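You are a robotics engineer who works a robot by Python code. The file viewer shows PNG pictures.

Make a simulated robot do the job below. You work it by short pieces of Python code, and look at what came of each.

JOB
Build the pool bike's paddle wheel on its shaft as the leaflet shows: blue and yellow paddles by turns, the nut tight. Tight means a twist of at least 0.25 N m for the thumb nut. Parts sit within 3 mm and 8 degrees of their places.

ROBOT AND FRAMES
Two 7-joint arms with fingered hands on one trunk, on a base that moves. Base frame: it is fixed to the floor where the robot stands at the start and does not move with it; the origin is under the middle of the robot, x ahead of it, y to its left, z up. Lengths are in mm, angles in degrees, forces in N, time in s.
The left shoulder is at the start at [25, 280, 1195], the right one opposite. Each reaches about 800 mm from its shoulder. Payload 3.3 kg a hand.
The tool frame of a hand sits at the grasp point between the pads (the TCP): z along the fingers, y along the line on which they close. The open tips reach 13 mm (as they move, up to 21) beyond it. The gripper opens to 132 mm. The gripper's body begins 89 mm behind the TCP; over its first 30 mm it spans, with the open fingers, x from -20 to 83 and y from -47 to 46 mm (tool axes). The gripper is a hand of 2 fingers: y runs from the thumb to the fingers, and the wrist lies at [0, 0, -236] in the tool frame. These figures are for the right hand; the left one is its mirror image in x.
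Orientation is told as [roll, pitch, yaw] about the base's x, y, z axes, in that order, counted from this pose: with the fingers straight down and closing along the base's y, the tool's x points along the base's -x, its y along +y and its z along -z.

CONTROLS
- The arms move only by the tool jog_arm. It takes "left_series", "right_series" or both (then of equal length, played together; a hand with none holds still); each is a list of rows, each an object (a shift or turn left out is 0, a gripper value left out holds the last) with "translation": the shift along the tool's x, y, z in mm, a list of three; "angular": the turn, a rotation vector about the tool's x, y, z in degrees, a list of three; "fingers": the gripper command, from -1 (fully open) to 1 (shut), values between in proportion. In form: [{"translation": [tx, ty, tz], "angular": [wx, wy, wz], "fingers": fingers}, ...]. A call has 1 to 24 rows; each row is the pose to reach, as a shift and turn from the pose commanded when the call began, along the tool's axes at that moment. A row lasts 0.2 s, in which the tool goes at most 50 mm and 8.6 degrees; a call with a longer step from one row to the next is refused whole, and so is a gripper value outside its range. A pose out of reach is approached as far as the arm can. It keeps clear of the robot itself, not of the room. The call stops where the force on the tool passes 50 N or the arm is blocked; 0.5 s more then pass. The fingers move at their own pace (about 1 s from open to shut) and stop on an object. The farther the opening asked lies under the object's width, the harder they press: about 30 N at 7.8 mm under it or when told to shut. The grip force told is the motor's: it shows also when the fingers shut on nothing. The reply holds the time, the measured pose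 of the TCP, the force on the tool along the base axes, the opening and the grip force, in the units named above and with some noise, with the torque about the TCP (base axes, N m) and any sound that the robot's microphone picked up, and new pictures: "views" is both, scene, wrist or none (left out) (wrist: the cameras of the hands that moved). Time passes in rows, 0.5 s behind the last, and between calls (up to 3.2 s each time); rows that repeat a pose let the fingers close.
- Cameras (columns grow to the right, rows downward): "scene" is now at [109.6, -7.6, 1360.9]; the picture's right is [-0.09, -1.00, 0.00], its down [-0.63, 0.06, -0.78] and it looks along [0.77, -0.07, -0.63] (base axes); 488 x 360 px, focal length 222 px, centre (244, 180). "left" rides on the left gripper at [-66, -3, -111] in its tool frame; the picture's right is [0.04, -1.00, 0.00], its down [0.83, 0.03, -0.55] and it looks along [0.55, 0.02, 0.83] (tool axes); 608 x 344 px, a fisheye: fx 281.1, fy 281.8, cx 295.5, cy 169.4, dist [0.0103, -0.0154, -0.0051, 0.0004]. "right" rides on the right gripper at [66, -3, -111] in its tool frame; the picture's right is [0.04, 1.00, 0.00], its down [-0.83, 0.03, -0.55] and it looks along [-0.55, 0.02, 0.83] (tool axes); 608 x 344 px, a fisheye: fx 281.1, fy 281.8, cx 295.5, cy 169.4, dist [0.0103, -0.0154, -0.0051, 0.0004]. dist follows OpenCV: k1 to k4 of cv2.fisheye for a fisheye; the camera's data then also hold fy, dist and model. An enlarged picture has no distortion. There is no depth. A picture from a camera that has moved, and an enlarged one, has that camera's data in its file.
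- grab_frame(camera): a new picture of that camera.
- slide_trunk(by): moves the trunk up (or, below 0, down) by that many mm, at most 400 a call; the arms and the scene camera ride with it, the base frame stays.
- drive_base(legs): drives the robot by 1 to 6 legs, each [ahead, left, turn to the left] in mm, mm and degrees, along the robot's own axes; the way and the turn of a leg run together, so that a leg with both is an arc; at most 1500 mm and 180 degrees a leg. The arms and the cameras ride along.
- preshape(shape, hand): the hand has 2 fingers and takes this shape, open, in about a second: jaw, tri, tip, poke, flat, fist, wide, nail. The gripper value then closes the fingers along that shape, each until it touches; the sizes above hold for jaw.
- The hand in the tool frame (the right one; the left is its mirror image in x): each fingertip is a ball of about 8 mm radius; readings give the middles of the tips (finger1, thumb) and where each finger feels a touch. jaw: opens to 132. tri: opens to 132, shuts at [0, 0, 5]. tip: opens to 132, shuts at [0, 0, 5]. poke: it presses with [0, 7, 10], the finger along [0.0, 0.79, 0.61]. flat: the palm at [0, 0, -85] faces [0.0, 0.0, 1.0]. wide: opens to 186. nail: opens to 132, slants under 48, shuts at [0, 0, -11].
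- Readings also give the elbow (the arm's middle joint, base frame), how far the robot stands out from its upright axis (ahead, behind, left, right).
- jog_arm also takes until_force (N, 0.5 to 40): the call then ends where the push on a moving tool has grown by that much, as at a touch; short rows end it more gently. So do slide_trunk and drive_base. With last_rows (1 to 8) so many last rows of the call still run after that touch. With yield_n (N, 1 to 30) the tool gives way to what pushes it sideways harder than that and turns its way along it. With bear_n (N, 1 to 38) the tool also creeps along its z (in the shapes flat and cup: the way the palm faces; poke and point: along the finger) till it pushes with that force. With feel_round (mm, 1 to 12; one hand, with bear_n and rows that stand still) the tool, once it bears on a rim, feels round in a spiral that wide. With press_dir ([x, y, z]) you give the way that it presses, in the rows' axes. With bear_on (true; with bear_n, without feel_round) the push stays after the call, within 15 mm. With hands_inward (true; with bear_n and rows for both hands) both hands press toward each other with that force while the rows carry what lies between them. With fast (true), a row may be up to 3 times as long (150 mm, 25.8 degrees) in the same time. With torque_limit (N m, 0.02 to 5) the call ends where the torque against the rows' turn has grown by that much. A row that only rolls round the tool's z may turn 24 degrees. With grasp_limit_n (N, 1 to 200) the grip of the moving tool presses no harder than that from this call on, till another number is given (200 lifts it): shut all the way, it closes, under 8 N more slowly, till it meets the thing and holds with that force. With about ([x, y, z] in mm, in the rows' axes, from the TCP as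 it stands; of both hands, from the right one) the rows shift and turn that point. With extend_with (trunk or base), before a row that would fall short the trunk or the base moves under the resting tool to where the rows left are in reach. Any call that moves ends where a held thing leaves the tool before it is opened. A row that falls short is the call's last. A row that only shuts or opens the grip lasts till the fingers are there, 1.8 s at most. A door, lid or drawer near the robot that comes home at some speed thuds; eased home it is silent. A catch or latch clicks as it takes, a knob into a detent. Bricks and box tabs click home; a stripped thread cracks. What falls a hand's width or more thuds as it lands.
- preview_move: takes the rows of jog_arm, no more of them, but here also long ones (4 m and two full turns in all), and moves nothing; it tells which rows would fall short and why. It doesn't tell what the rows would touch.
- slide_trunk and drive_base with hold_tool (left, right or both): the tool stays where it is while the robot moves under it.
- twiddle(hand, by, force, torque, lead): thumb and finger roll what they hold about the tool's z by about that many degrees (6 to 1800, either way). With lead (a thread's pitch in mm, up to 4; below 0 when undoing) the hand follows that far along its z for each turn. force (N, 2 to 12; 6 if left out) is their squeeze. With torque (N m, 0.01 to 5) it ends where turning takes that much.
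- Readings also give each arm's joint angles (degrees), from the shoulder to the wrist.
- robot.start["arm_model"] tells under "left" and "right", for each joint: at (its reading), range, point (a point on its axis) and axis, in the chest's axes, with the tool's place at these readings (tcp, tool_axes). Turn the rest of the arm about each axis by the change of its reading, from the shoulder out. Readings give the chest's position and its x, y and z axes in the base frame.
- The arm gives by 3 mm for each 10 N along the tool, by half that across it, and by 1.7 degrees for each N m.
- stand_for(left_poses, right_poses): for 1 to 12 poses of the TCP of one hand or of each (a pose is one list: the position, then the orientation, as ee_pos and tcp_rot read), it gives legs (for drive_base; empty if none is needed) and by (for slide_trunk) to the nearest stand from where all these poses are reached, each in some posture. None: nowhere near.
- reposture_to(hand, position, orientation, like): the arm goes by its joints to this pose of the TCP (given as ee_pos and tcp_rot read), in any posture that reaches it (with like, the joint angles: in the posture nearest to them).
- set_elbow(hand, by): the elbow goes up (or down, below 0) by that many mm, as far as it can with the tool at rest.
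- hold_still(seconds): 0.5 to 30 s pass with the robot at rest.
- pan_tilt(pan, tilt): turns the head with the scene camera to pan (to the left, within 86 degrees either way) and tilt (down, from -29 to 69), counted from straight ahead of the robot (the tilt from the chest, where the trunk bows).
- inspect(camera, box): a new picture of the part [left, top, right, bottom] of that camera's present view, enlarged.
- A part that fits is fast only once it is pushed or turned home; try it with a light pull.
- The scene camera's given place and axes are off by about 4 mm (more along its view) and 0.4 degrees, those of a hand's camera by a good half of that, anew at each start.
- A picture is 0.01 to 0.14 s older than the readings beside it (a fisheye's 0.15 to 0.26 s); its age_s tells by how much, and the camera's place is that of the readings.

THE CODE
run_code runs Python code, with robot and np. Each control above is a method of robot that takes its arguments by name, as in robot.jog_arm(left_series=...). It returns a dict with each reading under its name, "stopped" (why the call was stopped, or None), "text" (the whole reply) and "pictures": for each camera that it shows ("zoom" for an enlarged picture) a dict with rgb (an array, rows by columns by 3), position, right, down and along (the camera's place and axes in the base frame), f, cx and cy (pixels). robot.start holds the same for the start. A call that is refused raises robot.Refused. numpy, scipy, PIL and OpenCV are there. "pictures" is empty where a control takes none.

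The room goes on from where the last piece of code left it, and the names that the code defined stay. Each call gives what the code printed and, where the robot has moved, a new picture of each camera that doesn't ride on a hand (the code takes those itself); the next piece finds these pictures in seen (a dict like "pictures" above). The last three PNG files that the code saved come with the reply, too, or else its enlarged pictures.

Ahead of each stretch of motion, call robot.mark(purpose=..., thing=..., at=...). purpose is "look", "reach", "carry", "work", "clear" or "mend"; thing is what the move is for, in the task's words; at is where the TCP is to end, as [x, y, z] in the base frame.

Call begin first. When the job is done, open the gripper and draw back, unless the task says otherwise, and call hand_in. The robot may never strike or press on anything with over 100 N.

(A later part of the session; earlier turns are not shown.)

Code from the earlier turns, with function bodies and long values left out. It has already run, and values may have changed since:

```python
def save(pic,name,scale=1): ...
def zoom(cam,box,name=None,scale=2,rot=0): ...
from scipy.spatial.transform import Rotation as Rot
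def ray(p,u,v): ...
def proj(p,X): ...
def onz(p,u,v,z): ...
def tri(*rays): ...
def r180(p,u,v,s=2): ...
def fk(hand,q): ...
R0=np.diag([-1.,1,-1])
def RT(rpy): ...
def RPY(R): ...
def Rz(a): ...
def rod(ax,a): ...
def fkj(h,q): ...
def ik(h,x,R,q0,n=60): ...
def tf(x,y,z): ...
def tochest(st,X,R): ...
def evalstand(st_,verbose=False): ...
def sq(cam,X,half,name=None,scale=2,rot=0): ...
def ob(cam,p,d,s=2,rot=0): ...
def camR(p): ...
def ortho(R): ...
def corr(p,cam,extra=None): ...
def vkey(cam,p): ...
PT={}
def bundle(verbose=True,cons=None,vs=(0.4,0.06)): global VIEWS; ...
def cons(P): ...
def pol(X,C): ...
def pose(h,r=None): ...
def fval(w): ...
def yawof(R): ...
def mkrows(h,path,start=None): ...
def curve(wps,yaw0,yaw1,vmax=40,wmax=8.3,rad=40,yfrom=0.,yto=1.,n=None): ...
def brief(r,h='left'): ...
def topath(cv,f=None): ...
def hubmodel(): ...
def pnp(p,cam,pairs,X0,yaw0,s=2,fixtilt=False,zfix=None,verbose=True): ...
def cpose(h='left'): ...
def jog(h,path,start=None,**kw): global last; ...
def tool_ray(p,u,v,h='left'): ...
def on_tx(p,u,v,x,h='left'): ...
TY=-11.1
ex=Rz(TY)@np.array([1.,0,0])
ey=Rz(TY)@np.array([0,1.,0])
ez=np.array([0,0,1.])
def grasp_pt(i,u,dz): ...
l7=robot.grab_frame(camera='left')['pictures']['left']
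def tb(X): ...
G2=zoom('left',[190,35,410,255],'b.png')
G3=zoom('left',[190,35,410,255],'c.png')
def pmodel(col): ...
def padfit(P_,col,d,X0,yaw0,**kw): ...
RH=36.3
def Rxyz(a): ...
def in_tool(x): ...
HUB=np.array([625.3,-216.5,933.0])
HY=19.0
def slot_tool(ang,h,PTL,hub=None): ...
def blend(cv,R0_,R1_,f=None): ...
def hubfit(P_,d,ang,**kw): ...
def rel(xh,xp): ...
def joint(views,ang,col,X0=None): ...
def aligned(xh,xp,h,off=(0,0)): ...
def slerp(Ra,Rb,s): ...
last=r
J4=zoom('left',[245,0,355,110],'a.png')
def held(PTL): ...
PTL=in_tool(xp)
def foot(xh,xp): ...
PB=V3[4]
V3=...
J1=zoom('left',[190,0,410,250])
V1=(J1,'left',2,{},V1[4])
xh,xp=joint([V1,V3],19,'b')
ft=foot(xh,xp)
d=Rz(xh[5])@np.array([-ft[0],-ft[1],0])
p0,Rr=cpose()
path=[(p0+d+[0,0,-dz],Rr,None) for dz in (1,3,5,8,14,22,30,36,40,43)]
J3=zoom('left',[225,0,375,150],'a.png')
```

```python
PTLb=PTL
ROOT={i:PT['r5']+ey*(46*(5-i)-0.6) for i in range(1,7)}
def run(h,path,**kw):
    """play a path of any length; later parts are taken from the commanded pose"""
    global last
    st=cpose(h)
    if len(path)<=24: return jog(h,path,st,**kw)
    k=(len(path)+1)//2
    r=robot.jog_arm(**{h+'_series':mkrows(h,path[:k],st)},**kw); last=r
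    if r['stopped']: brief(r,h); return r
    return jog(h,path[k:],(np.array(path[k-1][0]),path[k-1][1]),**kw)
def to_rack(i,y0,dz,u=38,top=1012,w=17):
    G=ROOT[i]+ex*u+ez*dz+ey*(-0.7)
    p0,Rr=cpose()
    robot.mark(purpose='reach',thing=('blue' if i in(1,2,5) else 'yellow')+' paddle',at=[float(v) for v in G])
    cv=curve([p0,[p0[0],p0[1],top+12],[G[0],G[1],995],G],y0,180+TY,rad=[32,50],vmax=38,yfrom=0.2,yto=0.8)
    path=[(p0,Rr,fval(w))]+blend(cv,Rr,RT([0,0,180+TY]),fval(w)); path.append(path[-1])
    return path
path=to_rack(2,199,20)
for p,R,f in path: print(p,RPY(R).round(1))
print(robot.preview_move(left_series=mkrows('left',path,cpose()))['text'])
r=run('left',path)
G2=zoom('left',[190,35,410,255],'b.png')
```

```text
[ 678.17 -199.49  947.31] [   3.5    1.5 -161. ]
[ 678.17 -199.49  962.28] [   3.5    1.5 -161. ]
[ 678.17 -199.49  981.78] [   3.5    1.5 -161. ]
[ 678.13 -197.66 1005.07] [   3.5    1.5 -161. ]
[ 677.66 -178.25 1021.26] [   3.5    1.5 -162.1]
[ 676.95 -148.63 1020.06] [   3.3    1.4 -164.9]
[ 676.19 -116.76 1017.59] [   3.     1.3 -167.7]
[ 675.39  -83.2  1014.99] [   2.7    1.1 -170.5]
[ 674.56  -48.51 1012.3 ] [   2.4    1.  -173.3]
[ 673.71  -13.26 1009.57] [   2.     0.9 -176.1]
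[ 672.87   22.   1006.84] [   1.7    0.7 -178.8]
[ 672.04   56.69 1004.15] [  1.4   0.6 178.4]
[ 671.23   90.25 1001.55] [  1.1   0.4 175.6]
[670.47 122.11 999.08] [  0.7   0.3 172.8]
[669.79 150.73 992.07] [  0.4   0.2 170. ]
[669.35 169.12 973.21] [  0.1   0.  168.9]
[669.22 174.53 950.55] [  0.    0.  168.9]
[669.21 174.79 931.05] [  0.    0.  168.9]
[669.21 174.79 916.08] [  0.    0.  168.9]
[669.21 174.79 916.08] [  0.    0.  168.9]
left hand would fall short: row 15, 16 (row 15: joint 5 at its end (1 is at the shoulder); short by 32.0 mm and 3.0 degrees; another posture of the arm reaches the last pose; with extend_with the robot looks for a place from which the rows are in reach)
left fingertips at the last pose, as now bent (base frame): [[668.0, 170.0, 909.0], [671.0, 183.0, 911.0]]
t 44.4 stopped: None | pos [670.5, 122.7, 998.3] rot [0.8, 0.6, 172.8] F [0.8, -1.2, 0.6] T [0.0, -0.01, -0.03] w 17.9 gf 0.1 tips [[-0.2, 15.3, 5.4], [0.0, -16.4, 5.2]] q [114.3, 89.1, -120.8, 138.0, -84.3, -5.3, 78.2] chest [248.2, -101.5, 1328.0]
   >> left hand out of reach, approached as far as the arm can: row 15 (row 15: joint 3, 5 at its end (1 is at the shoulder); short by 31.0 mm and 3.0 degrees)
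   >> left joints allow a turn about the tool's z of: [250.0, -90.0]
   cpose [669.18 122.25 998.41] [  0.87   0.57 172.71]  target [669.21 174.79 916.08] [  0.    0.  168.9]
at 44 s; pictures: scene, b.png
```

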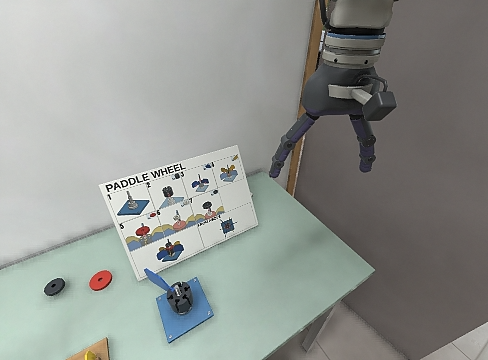

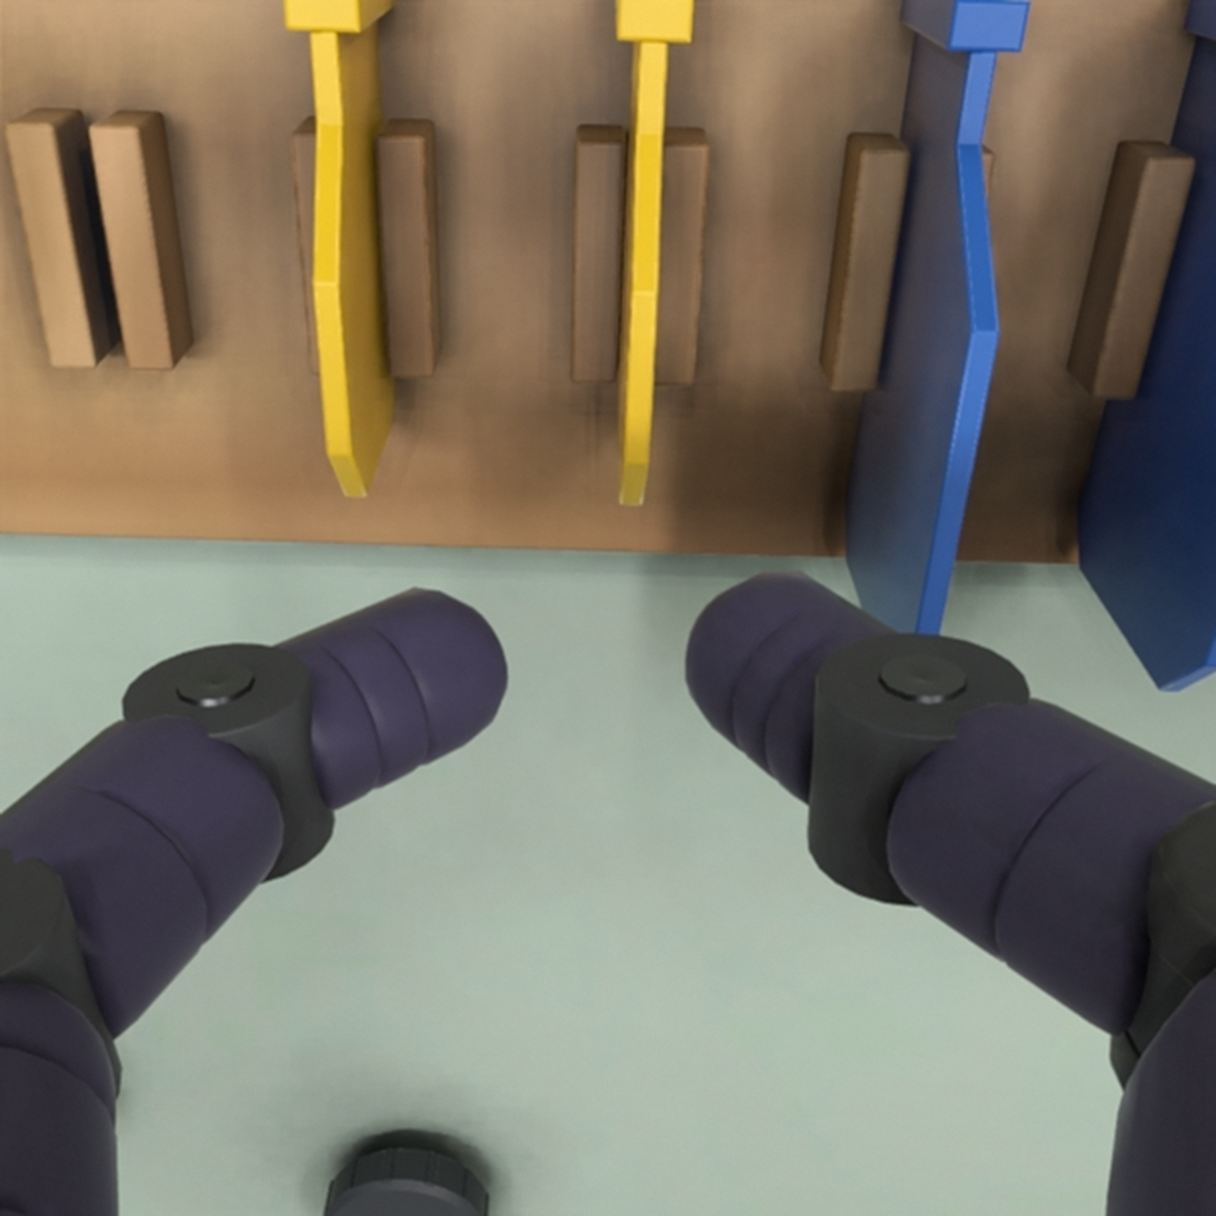

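```python
def ok(h,path,st=None,show=True):
    rows=mkrows(h,path,st or cpose(h))
    if len(rows)>24:
        idx=np.unique(np.round(np.linspace(0,len(rows)-1,24)).astype(int)); rows=[rows[i] for i in idx]
    t=robot.preview_move(**{h+'_series':rows})['text']
    if show: print(t.split('\n')[0])
    return t.startswith('every row')
G=ROOT[2]+ex*38+ez*20+ey*(-0.7); p0,Rr=cpose()
for wps,rad in [([p0,[p0[0],p0[1]+10,955],[G[0],G[1],950],G],[25,18]),([p0,[G[0],G[1],952],G],18),([p0,[p0[0]+20,p0[1]+15,958],[G[0],G[1],950],G],[25,18])]:
    cv=curve(wps,172.7,168.9,rad=rad,vmax=22,yto=0.7); path=blend(cv,Rr,RT([0,0,168.9])); 
    print(len(path)); ok('left',path)
```

```text
7
every row is in reach
7
every row is in reach
7
every row is in reach
at 44 s; pictures: scene
```

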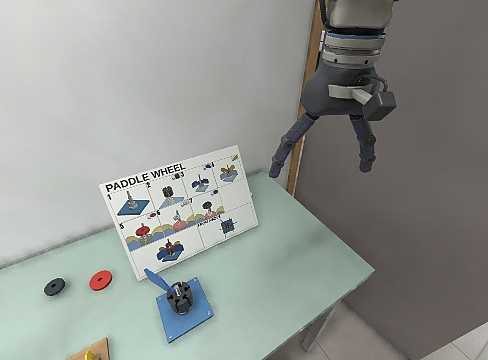

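```python
cv=curve([p0,[G[0],G[1],955],G],172.7,168.9,rad=16,vmax=20,yto=0.6); path=blend(cv,Rr,RT([0,0,168.9])); path+=[path[-1]]
for p,R,f in path: print(p)
if ok('left',path):
    r=run('left',path)
    G2=zoom('left',[190,35,410,255],'b.png')
```

```text
[669.19 129.92 992.07]
[669.19 141.49 982.51]
[669.2  155.4  971.02]
[669.21 169.15 957.94]
[669.21 174.72 941.04]
[669.21 174.79 926.04]
[669.21 174.79 916.08]
[669.21 174.79 916.08]
every row is in reach
t 46.8 stopped: None | pos [670.2, 175.9, 917.0] rot [0.3, -0.3, 169.0] F [-0.6, 0.0, 0.4] T [0.0, -0.01, 0.02] w 17.9 gf 0.2 tips [[-0.2, 15.3, 5.4], [0.0, -16.4, 5.2]] q [98.0, 95.0, -128.1, 124.6, -64.6, -17.2, 51.9] chest [248.0, -102.4, 1328.7]
   >> left joints allow a turn about the tool's z of: [220.0, -120.0]
   cpose [669.67 174.46 917.19] [  0.15  -0.19 169.11]  target [669.21 174.79 916.08] [  0.    0.  168.9]
at 47 s; pictures: scene, b.png
```

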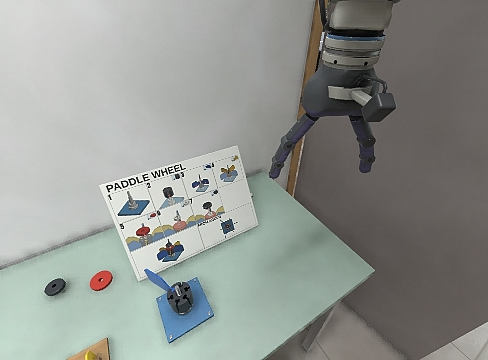

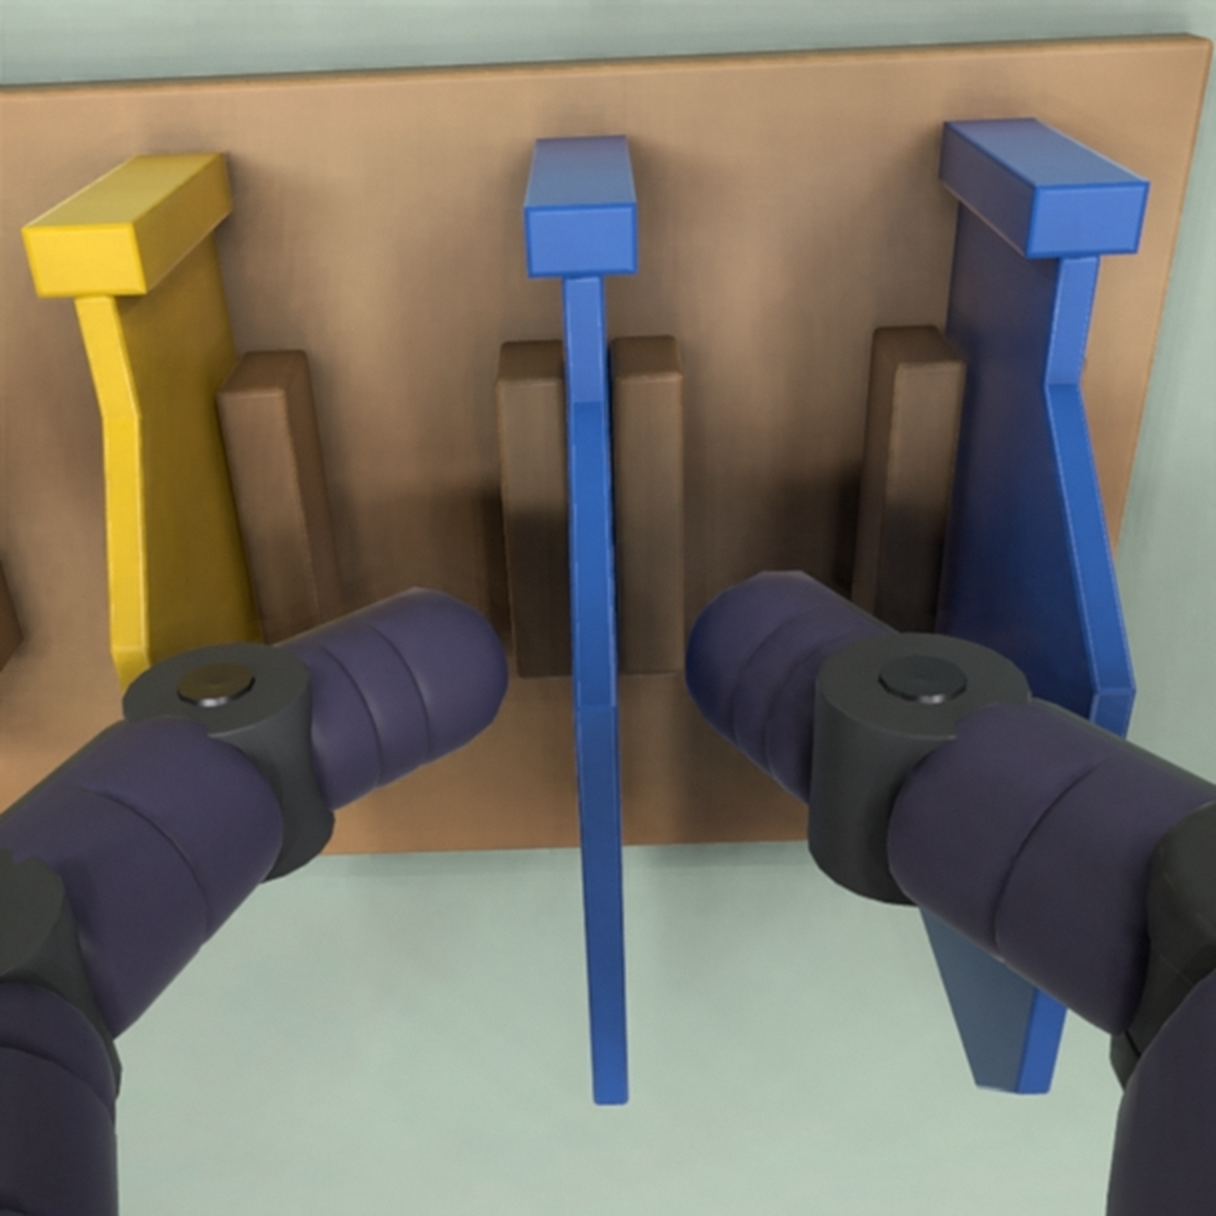

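```python
x=padfit(G2,'b',dict(til=(524,207),tir=(637,203),tor=(637,273),tol=(528,278),bl=(536,139),br=(626,135),sl=(578,708),sr=(617,707),el=(593,1104),er=(628,1103)),ROOT[2],TY)
pre=in_tool(x); print(pre[0],RPY(pre[1].T))
x5=padfit(G2,'b',dict(til=(523,214),tir=(638,210),tor=(638,283),tol=(527,287),bl=(537,143),br=(627,139),sl=(577,727),sr=(616,726),el=(593,1125),er=(629,1124)),ROOT[2],TY,verbose=False)
pre5=in_tool(x5); print(pre5[0],RPY(pre5[1].T))
DR=PTLb[1]@pre5[1].T; Dt=PTLb[0]-DR@pre5[0]
def predict(pre): return DR@pre[0]+Dt, DR@pre[1]
PTL=predict(pre); print(PTL[0],RPY(PTL[1].T))
def carry_path(phi,PTL,lift=985,via=None,h=43.0,top=1050):
    p0,Rr=cpose(); Tp,TR=slot_tool(HY-30+phi,h,PTL)
    mid=via if via is not None else [p0[0]+5,min(p0[1]-60,20),lift+25]
    cv=curve([p0,[p0[0],p0[1],lift],mid,[Tp[0],Tp[1],top],Tp],yawof(Rr)%360,180+TY+phi+((yawof(TR)-(180+TY+phi)+180)%360-180),rad=[18,60,16],vmax=38,yfrom=0.2,yto=0.84)
    path=blend(cv,Rr,TR); path.append(path[-1]); return path
HUB=np.array([625.0,-216.8,932.6])
path=carry_path(-90,PTL,lift=992,via=[690,20,1015])
for p,R,f in path: print(p,RPY(R).round(1),'root foot',p+R@(PTL[0]+PTL[1]@[0,0,-39.5]))
good=ok('left',path)
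```

```text
pnp [632.41 181.38 896.99  -0.12  -0.01 -11.11] rms 0.32
[-37.84   0.2   20.33] [   0.03   -0.2  -179.79]
[-37.82   0.22  17.24] [   0.28   -0.05 -179.86]
[-38.66  -0.51  18.39] [   3.58    1.04 -179.91]
[669.67 174.46 932.49] [  0.1  -0.2 169.1] root foot [631.36 184.72 874.8 ]
[669.67 174.46 952.07] [  0.1  -0.2 169.1] root foot [631.36 184.72 894.38]
[669.68 174.4  975.46] [  0.1  -0.2 169.1] root foot [631.37 184.65 917.77]
[671.73 158.88 994.22] [  0.1  -0.2 169.1] root foot [633.41 169.13 936.53]
[675.54 129.88 998.64] [  0.1  -0.2 162.1] root foot [638.77 144.75 940.95]
[ 679.67   98.53 1003.31] [  0.4  -0.1 155. ] root foot [644.96 117.48 945.53]
[ 683.71   65.27 1008.23] [  0.7   0.  148. ] root foot [651.52  88.03 950.38]
[ 684.75   30.35 1013.17] [  1.    0.1 141. ] root foot [655.49  56.6  955.23]
[ 681.68   -5.43 1017.91] [  1.3   0.2 133.9] root foot [655.71  23.92 959.89]
[ 674.3   -41.12 1022.32] [  1.6   0.3 126.9] root foot [651.96  -9.07 964.23]
[ 665.23  -76.46 1026.55] [  1.9   0.4 119.9] root foot [646.78 -42.14 968.38]
[ 656.27 -111.34 1030.73] [  2.2   0.5 112.8] root foot [641.93 -75.23 972.48]
[ 647.54 -145.3  1034.8 ] [  2.4   0.6 105.8] root foot [ 637.49 -107.89  976.48]
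[ 639.17 -177.88 1038.7 ] [ 2.7  0.7 98.8] root foot [ 633.5  -139.67  980.31]
[ 631.28 -208.64 1042.38] [ 3.   0.8 91.7] root foot [ 630.04 -170.13  983.92]
[ 623.97 -237.1  1045.79] [ 3.3  0.9 84.7] root foot [ 627.15 -198.81  987.26]
[ 617.36 -262.83 1048.08] [ 3.6  1.  79.1] root foot [ 623.98 -225.08  989.49]
[ 614.93 -272.27 1029.56] [ 3.6  1.  79.1] root foot [ 621.56 -234.52  970.97]
[ 614.93 -272.27 1009.98] [ 3.6  1.  79.1] root foot [ 621.56 -234.52  951.39]
[ 614.93 -272.27  994.69] [ 3.6  1.  79.1] root foot [ 621.56 -234.52  936.1 ]
[ 614.93 -272.27  994.69] [ 3.6  1.  79.1] root foot [ 621.56 -234.52  936.1 ]
left hand would fall short: row 13, 14, 15, 16, 17, 18, 19, 20, 21 (row 13: joint 1, 2 at its end (1 is at the shoulder); short by 34.0 mm and 6.0 degrees; another posture of the arm reaches the last pose; with extend_with the robot looks for a place from which the rows are in reach)
at 47 s; pictures: scene
```

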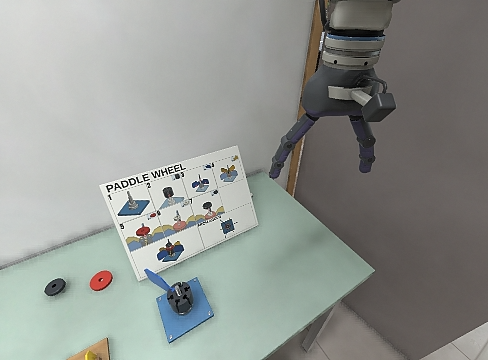

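```python
for lift,via in [(985,[690,20,995]),(985,[720,80,990]),(985,[740,100,990]),(982,[680,-40,985]),(982,[650,0,985]),(982,[700,-60,985]),(982,[760,120,985])]:
    path=carry_path(-90,PTL,lift=lift,via=via); print(lift,via,len(path),end=' '); ok('left',path)
```

```text
985 [690, 20, 995] 21 every row is in reach
985 [720, 80, 990] 21 every row is in reach
985 [740, 100, 990] 22 every row is in reach
982 [680, -40, 985] 21 every row is in reach
982 [650, 0, 985] 21 every row is in reach
982 [700, -60, 985] 21 every row is in reach
982 [760, 120, 985] 23 every row is in reach
at 47 s; pictures: scene
```

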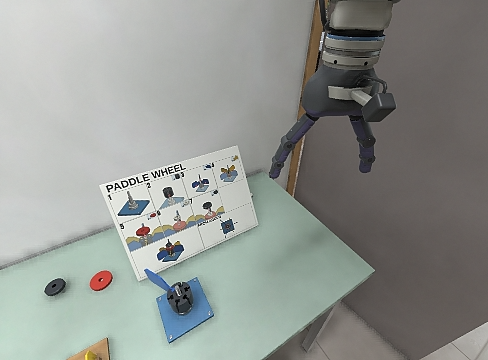

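```python
def outline(col):
    o=[(-3,0),(15,0),(34,26.7),(84.4,26.7),(96.4,14.5),(96.4,-39.5),(-3,-39.5)] if col=='b' else [(-3,0),(15,0),(34,12.6),(60,12.6),(72,0.7),(72,-39.5),(-3,-39.5)]
    o=np.array(o+[o[0]],float); P=[]
    for a,b in zip(o[:-1],o[1:]):
        for t in np.linspace(0,1,int(np.linalg.norm(b-a)/3)+2): q=a+(b-a)*t; P.append([q[0],0,q[1]])
    return np.array(P)
COL={1:'b',2:'b',3:'y',4:'y',5:'b',6:'y'}
INRACK={1,2,3,4,6}; PLACED={30:'b'}
def obstacles(skip=None):
    O={}
    for i in INRACK:
        if i!=skip: O['rack%d'%i]=ROOT[i]+outline(COL[i])@Rz(TY).T
    for ph,c in PLACED.items(): O['slot%d'%ph]=HUB+(outline(c)+[18,0,0])@Rz(TY+ph).T
    O['shaft']=np.array([HUB+[5*np.cos(a),5*np.sin(a),z] for a in np.arange(0,6.28,.8) for z in (0,10,20,31.5)])
    return O
from scipy.spatial.distance import cdist
def clear(path,PTL,col,skip):
    O=obstacles(skip); best={k:1e9 for k in O}; ol=outline(col)
    for (pa,Ra,_),(pb,Rb,_) in zip(path[:-1],path[1:]):
        for s in (0,.25,.5,.75):
            p=pa+(pb-pa)*s; R=slerp(Ra,Rb,s); X=p+(PTL[0]+ol@PTL[1].T)@R.T
            for k in O: best[k]=min(best[k],cdist(X,O[k]).min())
    print({k:round(float(v),1) for k,v in best.items()}); return min(best.values())
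path=carry_path(-90,PTL,lift=984,via=[695,20,990])
if clear(path,PTL,'b',2)>7 and ok('left',path):
    r=robot.jog_arm(left_series=[{'fingers':1.0}],grasp_limit_n=25); last=r; brief(r)
    robot.mark(purpose='carry',thing='blue paddle',at=[float(path[-1][0][0]),float(path[-1][0][1]),float(path[-1][0][2]-43)])
    r=run('left',path+[path[-1]]); INRACK.discard(2)
    J1=zoom('left',[190,0,410,250],'a.png'); J3=zoom('left',[245,0,355,110],'b.png')
```

```text
{'rack1': 44.0, 'rack3': 18.9, 'rack4': 21.2, 'rack6': 34.5, 'slot30': 8.5, 'shaft': 10.3}
every row is in reach
t 48.0 stopped: None | pos [670.1, 176.0, 916.9] rot [0.3, -0.3, 169.0] F [-0.9, -0.3, 0.1] T [-0.02, 0.01, 0.02] w 0.9 gf 25.1 tips [[0.3, 8.0, 5.2], [0.7, -6.9, 3.9]] q [98.0, 95.0, -128.1, 124.6, -64.6, -17.1, 51.8] chest [248.1, -102.4, 1328.7]
   >> left_mean force: [0.04, -0.07, 0.26]
   >> left_touch: [[0.7, 3.2, 4.2], [-0.1, -1.4, 3.9]]
   >> left joints allow a turn about the tool's z of: [220.0, -120.0]
t 53.5 stopped: None | pos [613.0, -272.1, 991.7] rot [3.2, 1.0, 78.9] F [0.2, 0.0, 0.6] T [-0.02, -0.01, 0.01] w 1.0 gf 25.1 tips [[0.6, 7.4, 5.0], [-0.3, -5.5, 3.1]] q [100.8, 2.3, -116.0, 82.1, -64.0, 16.5, 16.6] chest [246.5, -105.0, 1327.2]
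   >> left_mean force: [-0.08, -0.04, -0.36]
   >> left_touch: [[-0.2, 3.1, 3.9], [0.1, -0.7, 3.5]]
   >> left joints allow a turn about the tool's z of: [200.0, -160.0]
   cpose [ 612.4  -271.61  991.99] [ 3.24  0.91 78.85]  target [ 614.93 -272.27  994.69] [ 3.58  1.04 79.09]
at 54 s; pictures: scene, a.png, b.png
```

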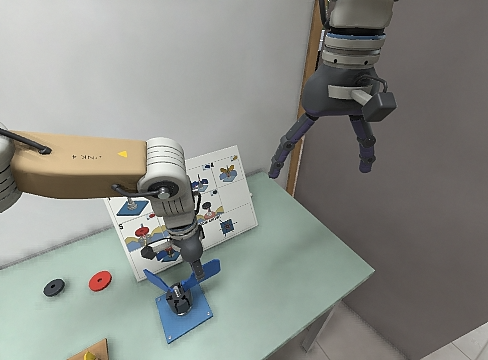

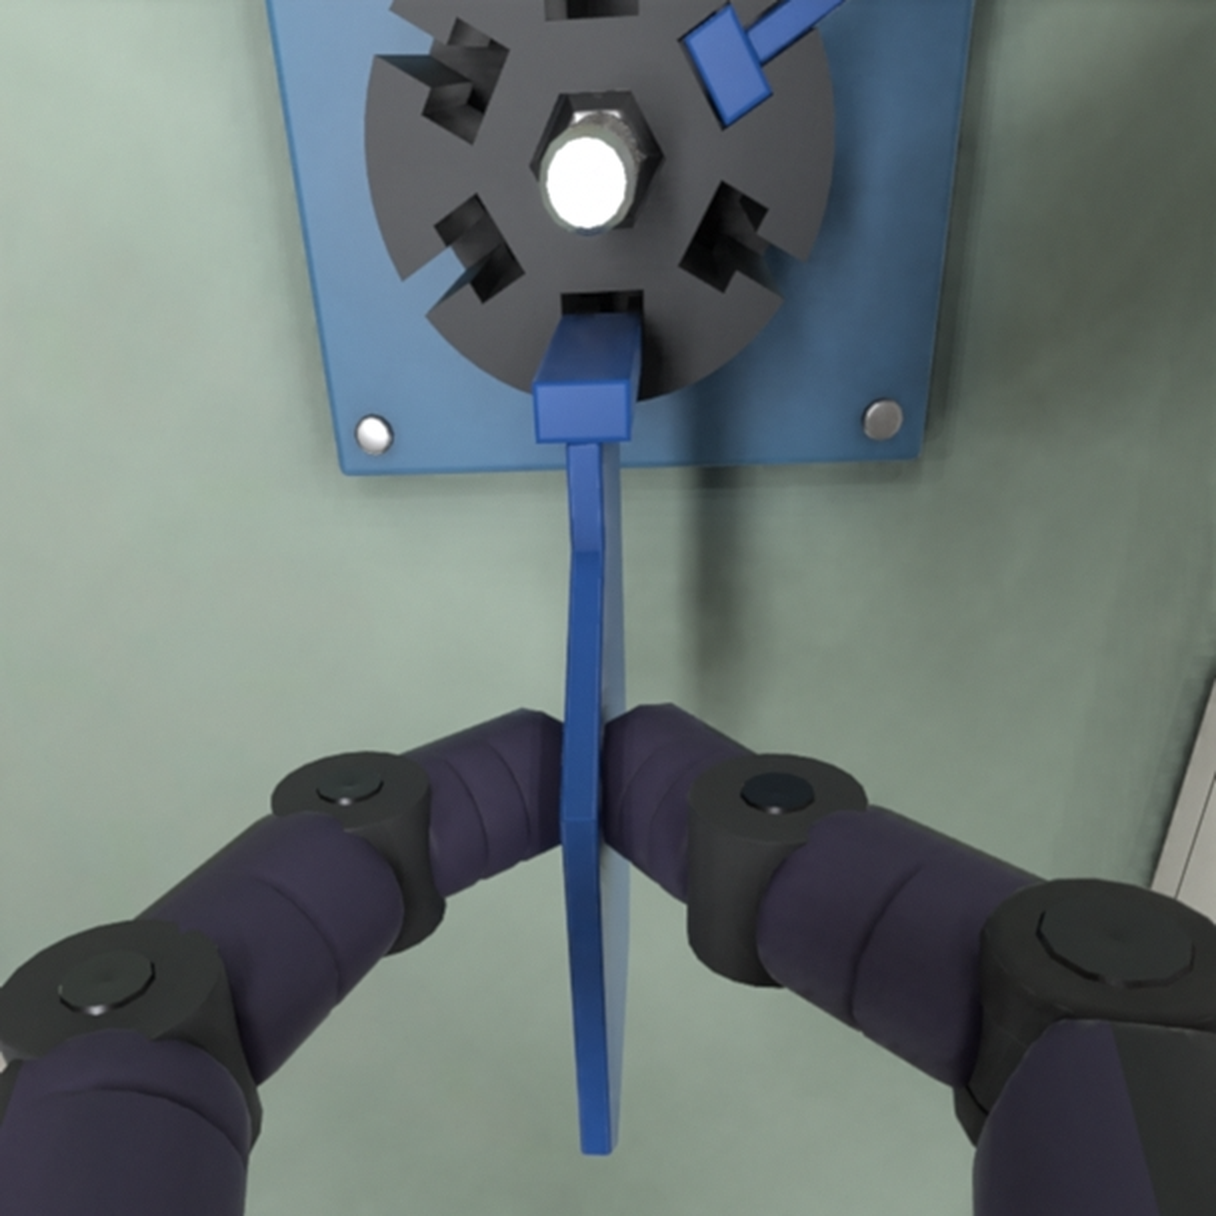

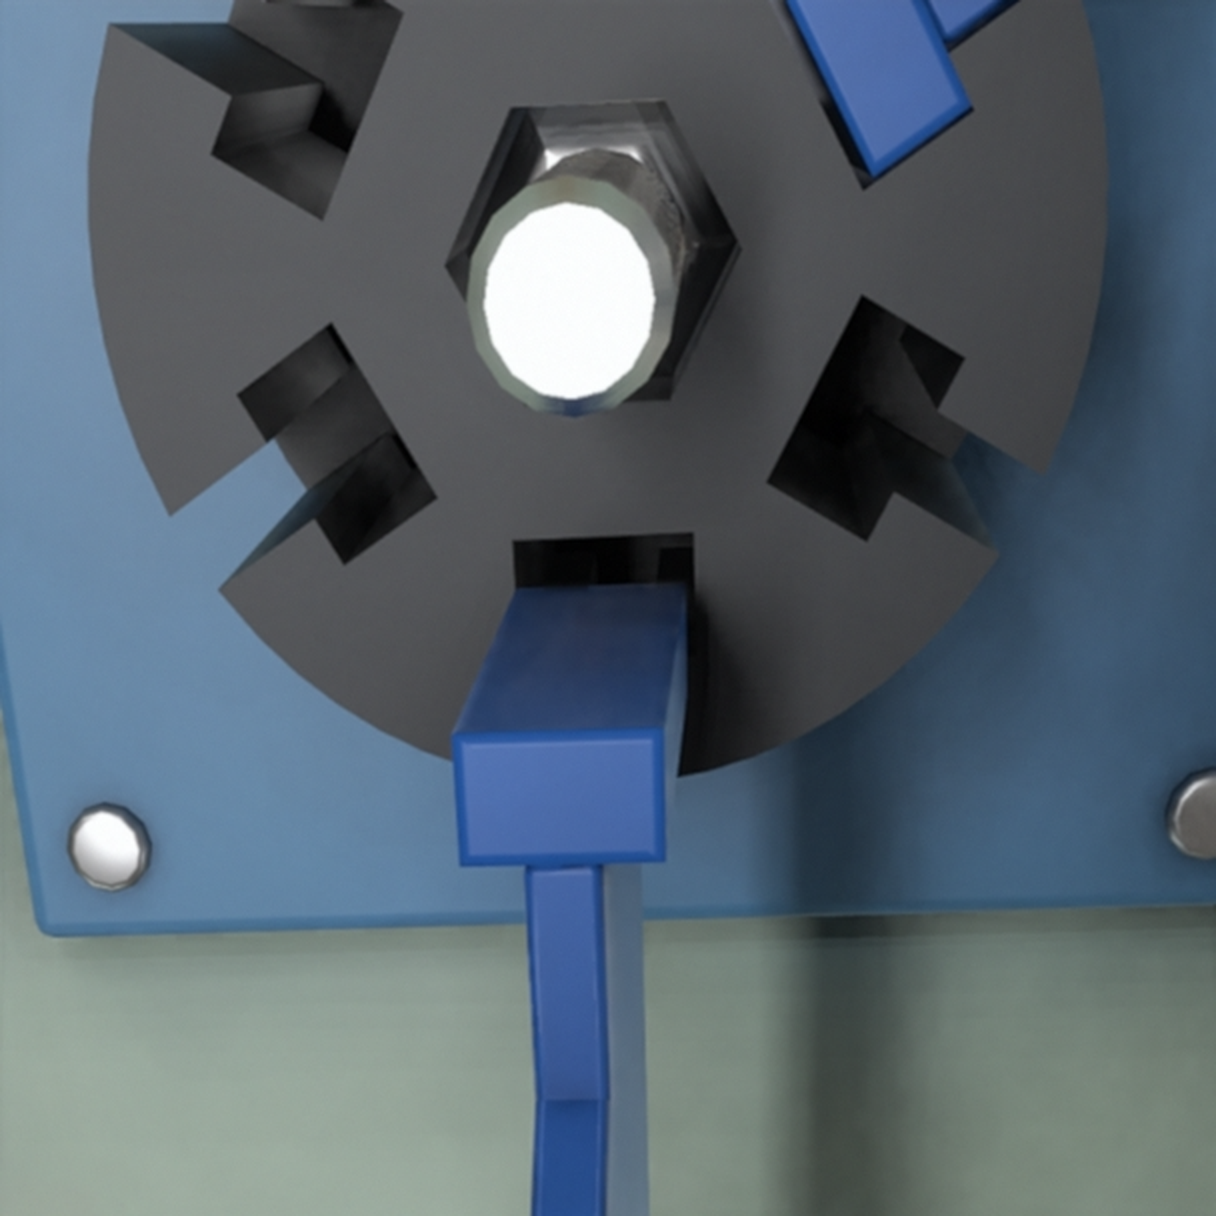

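```python
V1=(J1,'left',2,{(3,'ia'):(639,14),(3,'ib'):(546,20),(4,'ia'):(511,50),(4,'rb'):(374,56),(4,'ra'):(390,12)},dict(til=(533,383),tir=(631,380),tor=(631,440),tol=(536,443),bl=(562,316),br=(639,313),sl=(562,821),sr=(596,820),el=(581,1155),er=(612,1155)))
V3=(J3,'left',2,{(0,'ia'):(512,541),(0,'ib'):(693,532),(1,'ia'):(766,482),(1,'ib'):(862,295),(1,'ob'):(965,357),(1,'oa'):(867,541),(2,'ia'):(863,189),(4,'ia'):(404,12),(4,'ib'):(323,220),(4,'ob'):(210,153),(5,'ia'):(332,322),(5,'ib'):(438,497),(5,'ob'):(345,564),(5,'oa'):(236,394),(5,'ra'):(170,516),(5,'rb'):(218,590)},dict(til=(453,734),tir=(664,728),tor=(665,861),tol=(460,866),bl=(516,590),br=(685,584)))
xh,xp=joint([V1,V3],-101,'b'); PTL=in_tool(xp); print(PTL[0],RPY(PTL[1].T))
```

```text
hub [ 622.67 -214.67  932.45    0.      0.   -100.72] rms 0.42 max 1.2 sd [0.04 0.04 0.03 0.18 0.07 0.06 0.09]
root top [ 1.82 -0.61 40.78] root foot [ 1.74 -0.1   4.48] rot [ 0.8   0.13 -0.39]
[-38.27   0.36  18.22] [  4.05   1.04 179.98]
at 54 s; pictures: none, as the robot has not moved
```

```python
def insert(xh,xp,force=3):
    ft=foot(xh,xp); d=Rz(xh[5])@np.array([-ft[0],-ft[1],0]); p0,Rr=cpose()
    H=ft[2]+RH; s=max(0,ft[2]-4.5)
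    path=[(p0+d+[0,0,-dz],Rr,None) for dz in (0,s*.5+0.3,s+1.2,s+3,s+5,s+8,s+14,s+22,s+30,H-4,H,H+3)]
    r=jog('left',path,until_force=force)
    print('went down',p0[2]-cpose()[0][2],'of',H)
    return r
r=insert(xh,xp)
J3=zoom('left',[225,0,375,150],'a.png'); J2=sq('scene',HUB+[0,0,-5],22,'b.png',2.5)
```

```text
t 57.0 stopped: stopped in row 12 (left hand): the force on the tool changed by as much as was asked; the commanded pose now lies on the row's line, as far along as the tool got | pos [613.8, -269.3, 951.0] rot [3.2, 0.9, 78.9] F [-0.4, -1.6, 0.9] T [0.02, -0.06, -0.04] w 1.2 gf 25.1 tips [[0.2, 7.4, 3.4], [-0.3, -5.5, 3.1]] q [95.5, 1.3, -118.4, 78.8, -61.3, 13.1, 14.8] chest [246.5, -105.1, 1327.2]
   >> left_touch: [[-0.4, 3.1, 4.5], [0.0, -1.6, 3.3]]
   >> left joints allow a turn about the tool's z of: [200.0, -170.0]
   >> stopped in row 12 (left hand): the force on the tool changed by as much as was asked; the commanded pose now lies on the row's line, as far along as the tool got
   cpose [ 613.16 -269.88  952.12] [ 3.2   0.94 78.84]  target [ 612.81 -269.92  948.22] [ 3.24  0.91 78.85]
went down 39.871035666839134 of 40.778782553466655
at 57 s; pictures: scene, a.png, b.png
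```

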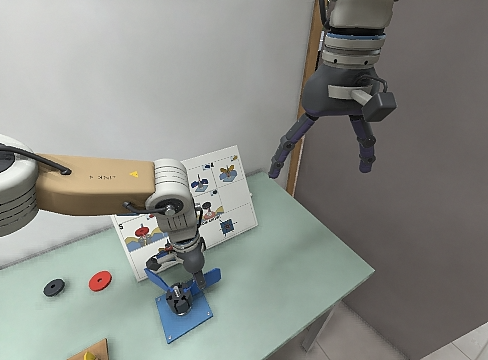

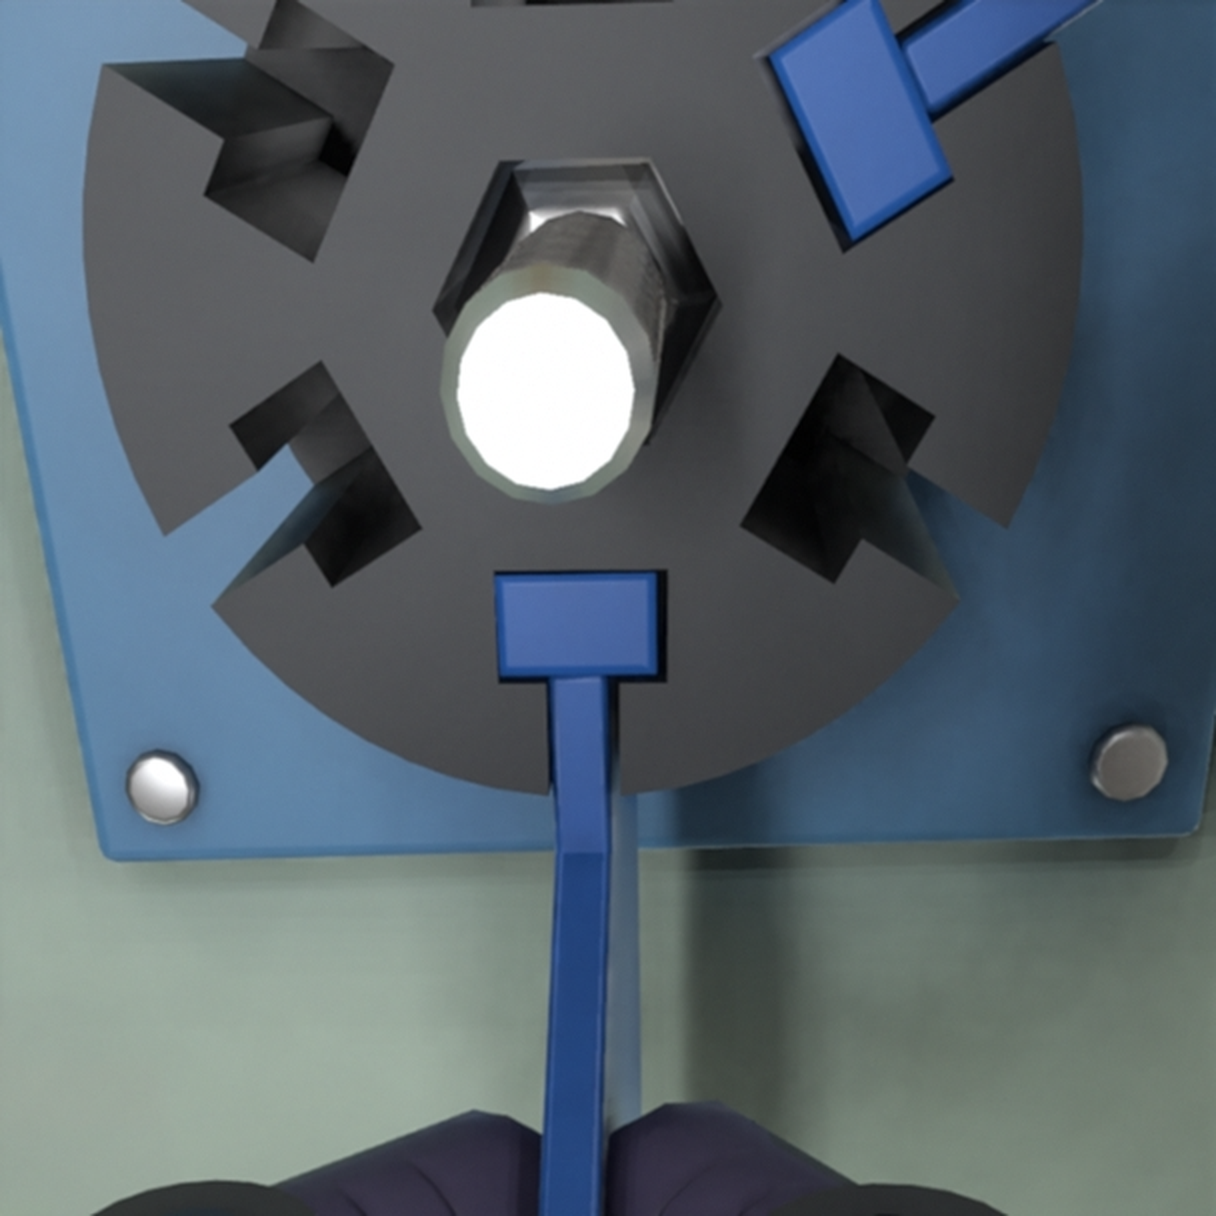

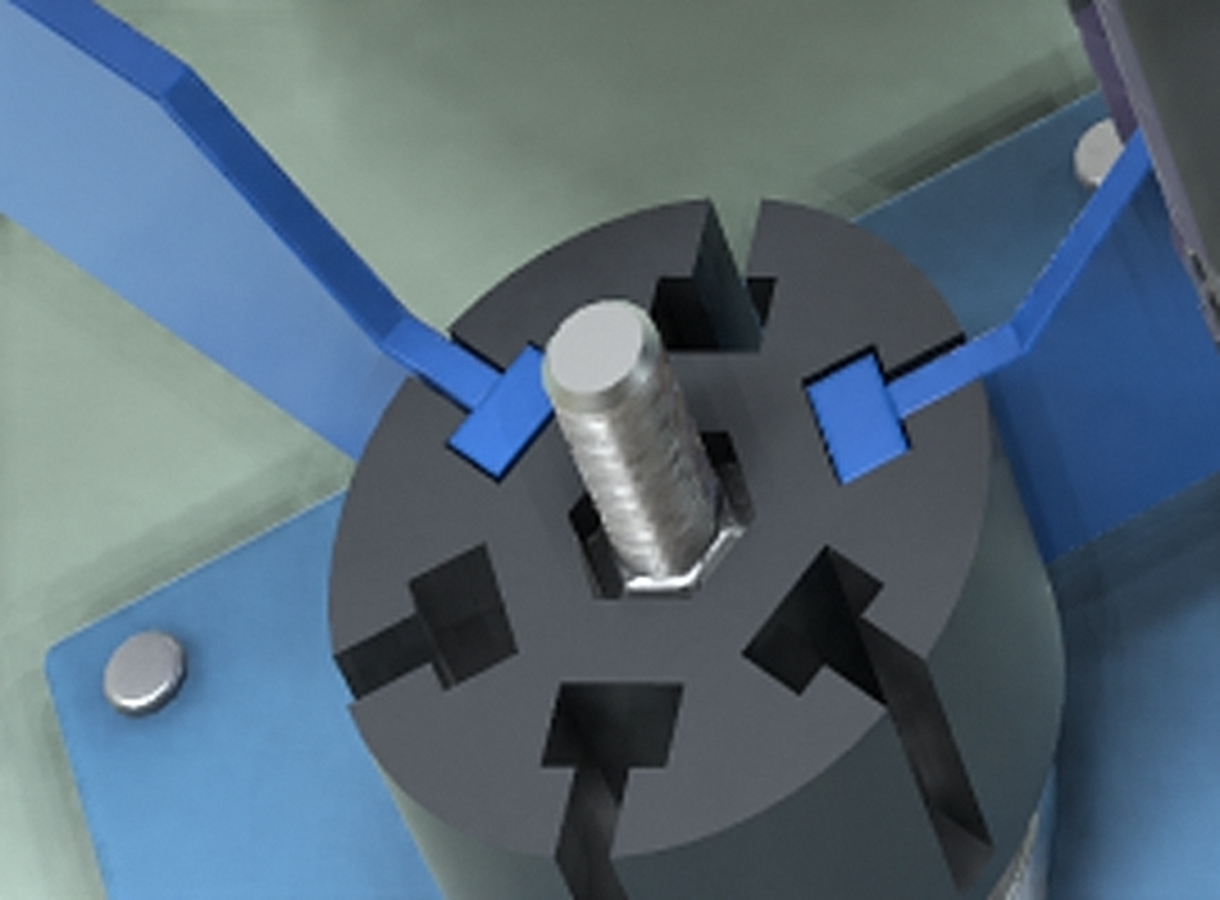

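```python
PLACED[-90]='b'
def rack_path(i,y0,dz,u=38,top=1000,via=None,w=17,low=958):
    G=ROOT[i]+ex*u+ez*dz+ey*(-0.7); p0,Rr=cpose()
    wps=[p0,[p0[0],p0[1],top]]+([via] if via is not None else [])+[[G[0],G[1],low],G]
    cv=curve(wps,y0,180+TY,rad=[16]+([60] if via is not None else [])+[16],vmax=40,yfrom=0.15,yto=0.85)
    path=[(p0,Rr,fval(w))]+blend(cv,Rr,RT([0,0,180+TY]),fval(w)); path.append(path[-1])
    return path,G
path,G=rack_path(1,78.9,20,top=1003,via=[680,-90,992])
for p,R,f in path: print(p,RPY(R).round(1))
if ok('left',path):
    robot.mark(purpose='reach',thing='blue paddle',at=[float(v) for v in G])
    r=run('left',path)
    G2=zoom('left',[190,35,410,255],'b.png')
```

```text
[ 613.16 -269.88  952.12] [ 3.2  0.9 78.8]
[ 613.16 -269.88  968.52] [ 3.2  0.9 78.9]
[ 613.21 -269.76  989.69] [ 3.2  0.9 78.9]
[ 619.61 -252.53 1001.94] [ 3.2  0.9 79.9]
[ 629.71 -225.36 1000.28] [ 3.2  0.9 86.7]
[ 640.88 -195.29  998.44] [ 3.1  0.9 93.4]
[ 652.93 -162.86  996.46] [  2.8   0.8 100.2]
[ 665.13 -128.41  994.27] [  2.6   0.8 107. ]
[674.2  -91.62 991.43] [  2.3   0.7 113.7]
[678.96 -53.24 987.86] [  2.    0.6 120.5]
[679.53 -14.33 983.7 ] [  1.7   0.5 127.3]
[679.29  24.3  979.46] [  1.4   0.4 134. ]
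[679.05  62.1  975.31] [  1.2   0.3 140.8]
[678.82  98.5  971.32] [  0.9   0.3 147.6]
[678.61 132.95 967.54] [  0.6   0.2 154.3]
[678.41 164.88 964.04] [  0.3   0.1 161.1]
[678.23 193.75 960.87] [  0.    0.  167.9]
[678.09 216.98 953.09] [  0.    0.  168.9]
[678.07 219.93 932.48] [  0.    0.  168.9]
[678.07 219.93 916.08] [  0.    0.  168.9]
[678.07 219.93 916.08] [  0.    0.  168.9]
every row is in reach
t 62.9 stopped: None | pos [677.3, 218.7, 915.2] rot [-0.2, -0.3, 169.0] F [0.6, 0.7, 0.0] T [0.0, 0.01, 0.02] w 18.0 gf 0.0 tips [[0.0, 16.7, 4.5], [0.1, -16.7, 5.4]] q [89.3, 101.5, -119.6, 119.1, -63.0, -14.2, 40.1] chest [247.1, -101.3, 1330.1]
   >> left joints allow a turn about the tool's z of: [210.0, -130.0]
   cpose [677.93 218.6  915.68] [ -0.25  -0.27 168.98]  target [678.07 219.93 916.08] [  0.    0.  168.9]
at 63 s; pictures: scene, b.png
```

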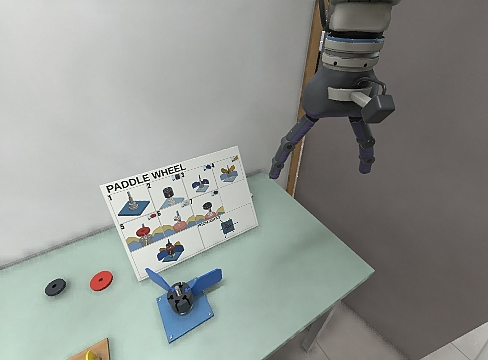

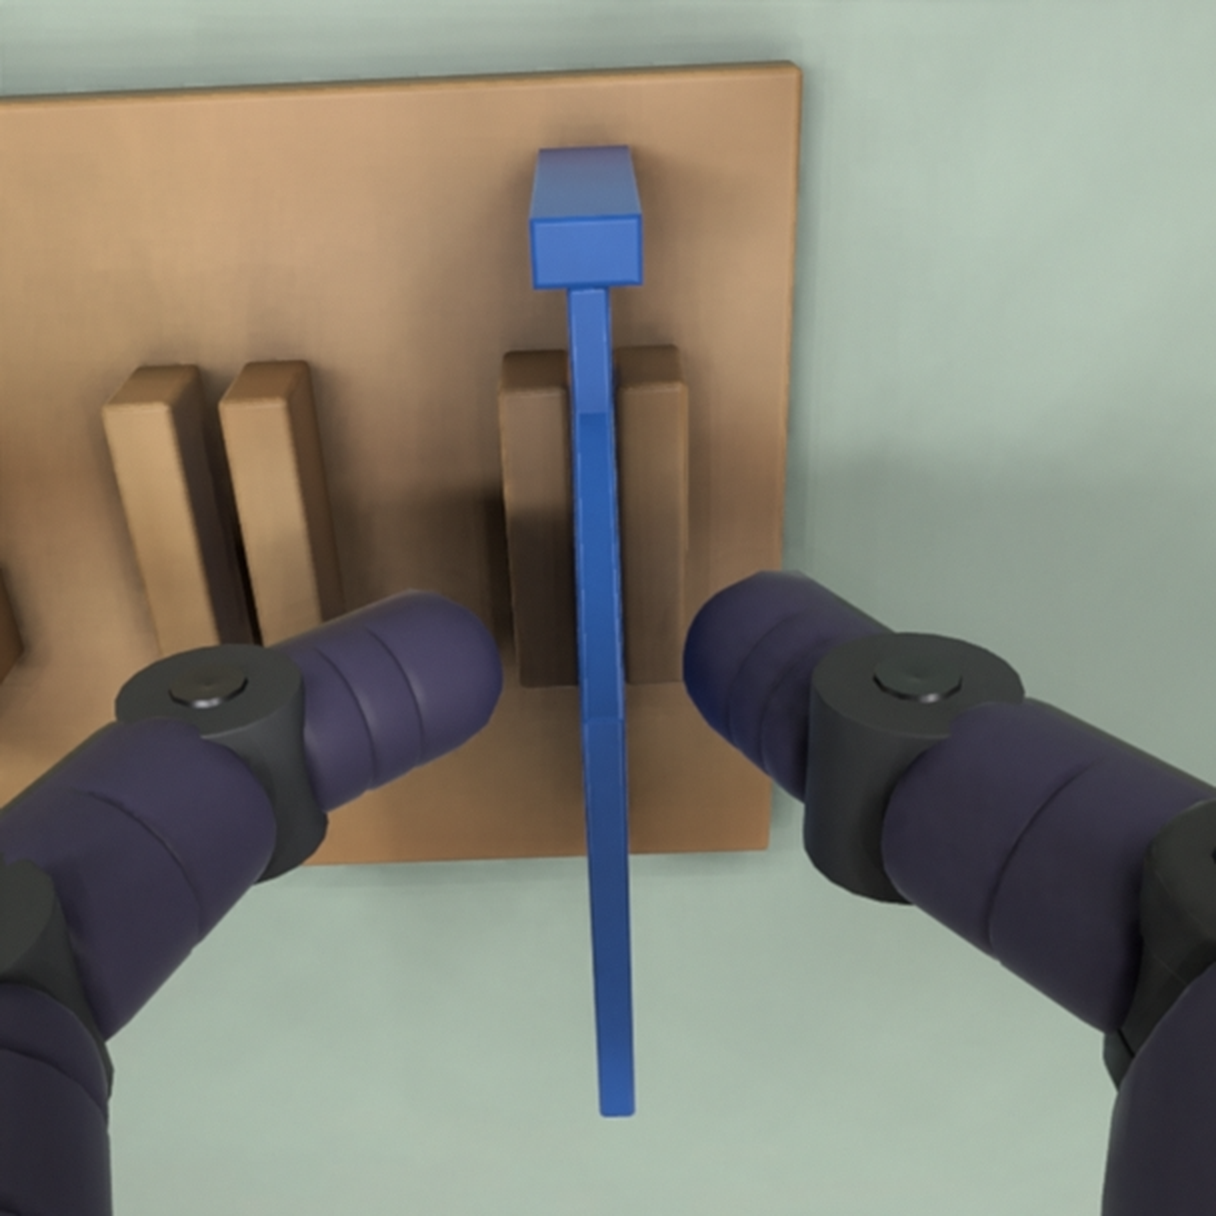

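```python
x=padfit(G2,'b',dict(til=(529,218),tir=(642,214),tor=(642,285),tol=(533,290),bl=(539,149),br=(629,145),sl=(585,719),sr=(624,718),el=(600,1116),er=(635,1115)),ROOT[1],TY)
pre=in_tool(x); print(pre[0],RPY(pre[1].T))
Rhand=PTL[1]
def predict(pre):
    # the paddle leans about the pinch as the last ones did
    D=Rhand@pre[1].T; c=np.array([0,0,4.5])
    t=c+D@(pre[0]-c); t[1]=0.0+(D@(np.array([pre[0][0],0,pre[0][2]])-c))[1]+0.9
    return t,Rhand
PTL=predict(pre); print(PTL[0],RPY(PTL[1].T))
def carry_path(phi,PTL,lift=984,via=None,h=44.0,top=1050,yfrom=0.2,yto=0.84,hy=19.0):
    p0,Rr=cpose(); Tp,TR=slot_tool(hy-30+phi,h,PTL)
    cv=curve([p0,[p0[0],p0[1],lift],via,[Tp[0],Tp[1],top],Tp],yawof(Rr)%360,180+TY+phi+((yawof(TR)-(180+TY+phi)+180)%360-180),rad=[18,60,16],vmax=38,yfrom=yfrom,yto=yto)
    path=blend(cv,Rr,TR); path.append(path[-1]); return path
path=carry_path(-210,PTL,lift=980,via=[700,30,988],top=1030,yfrom=0.1,yto=0.9,hy=18.5)
print(len(path)); clear(path,PTL,'b',1); ok('left',path)
for p,R,f in path[::2]: print(p,RPY(R).round(1))
```

```text
pnp [641.59 226.   896.2    0.1   -0.18 -11.1 ] rms 0.35
[-37.    -0.23  19.66] [  -0.15   -0.44 -179.93]
[-37.38  -0.08  18.64] [  4.05   1.04 179.98]
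33
{'rack3': 18.7, 'rack4': 28.3, 'rack6': 29.0, 'slot30': 26.4, 'slot-90': 26.5, 'shaft': 10.1}
every row is in reach
[677.93 218.6  923.75] [ -0.2  -0.3 169. ]
[677.93 218.6  944.46] [ -0.2  -0.3 169. ]
[678.09 217.3  970.43] [ -0.2  -0.3 154.2]
[681.15 191.08 981.17] [ -0.2  -0.3 137.7]
[685.15 156.91 982.62] [ -0.   -0.2 121.3]
[689.49 119.87 984.19] [  0.4  -0.1 104.8]
[693.83  80.73 985.9 ] [ 0.9  0.1 88.4]
[692.45  40.31 989.04] [ 1.3  0.2 71.9]
[682.     1.03 994.21] [ 1.8  0.3 55.5]
[ 664.08  -34.8  1000.89] [ 2.2  0.5 39.1]
[ 645.26  -68.76 1007.64] [ 2.7  0.6 22.6]
[ 627.43 -100.94 1014.04] [3.1 0.8 6.2]
[ 610.99 -130.6  1019.94] [  3.6   0.9 -10.3]
[ 596.33 -157.04 1025.19] [  4.    1.  -26.7]
[ 584.28 -178.78 1024.07] [  4.    1.  -41.5]
[ 582.93 -181.21 1003.95] [  4.    1.  -41.5]
[ 582.93 -181.21  995.88] [  4.    1.  -41.5]
at 63 s; pictures: scene
```

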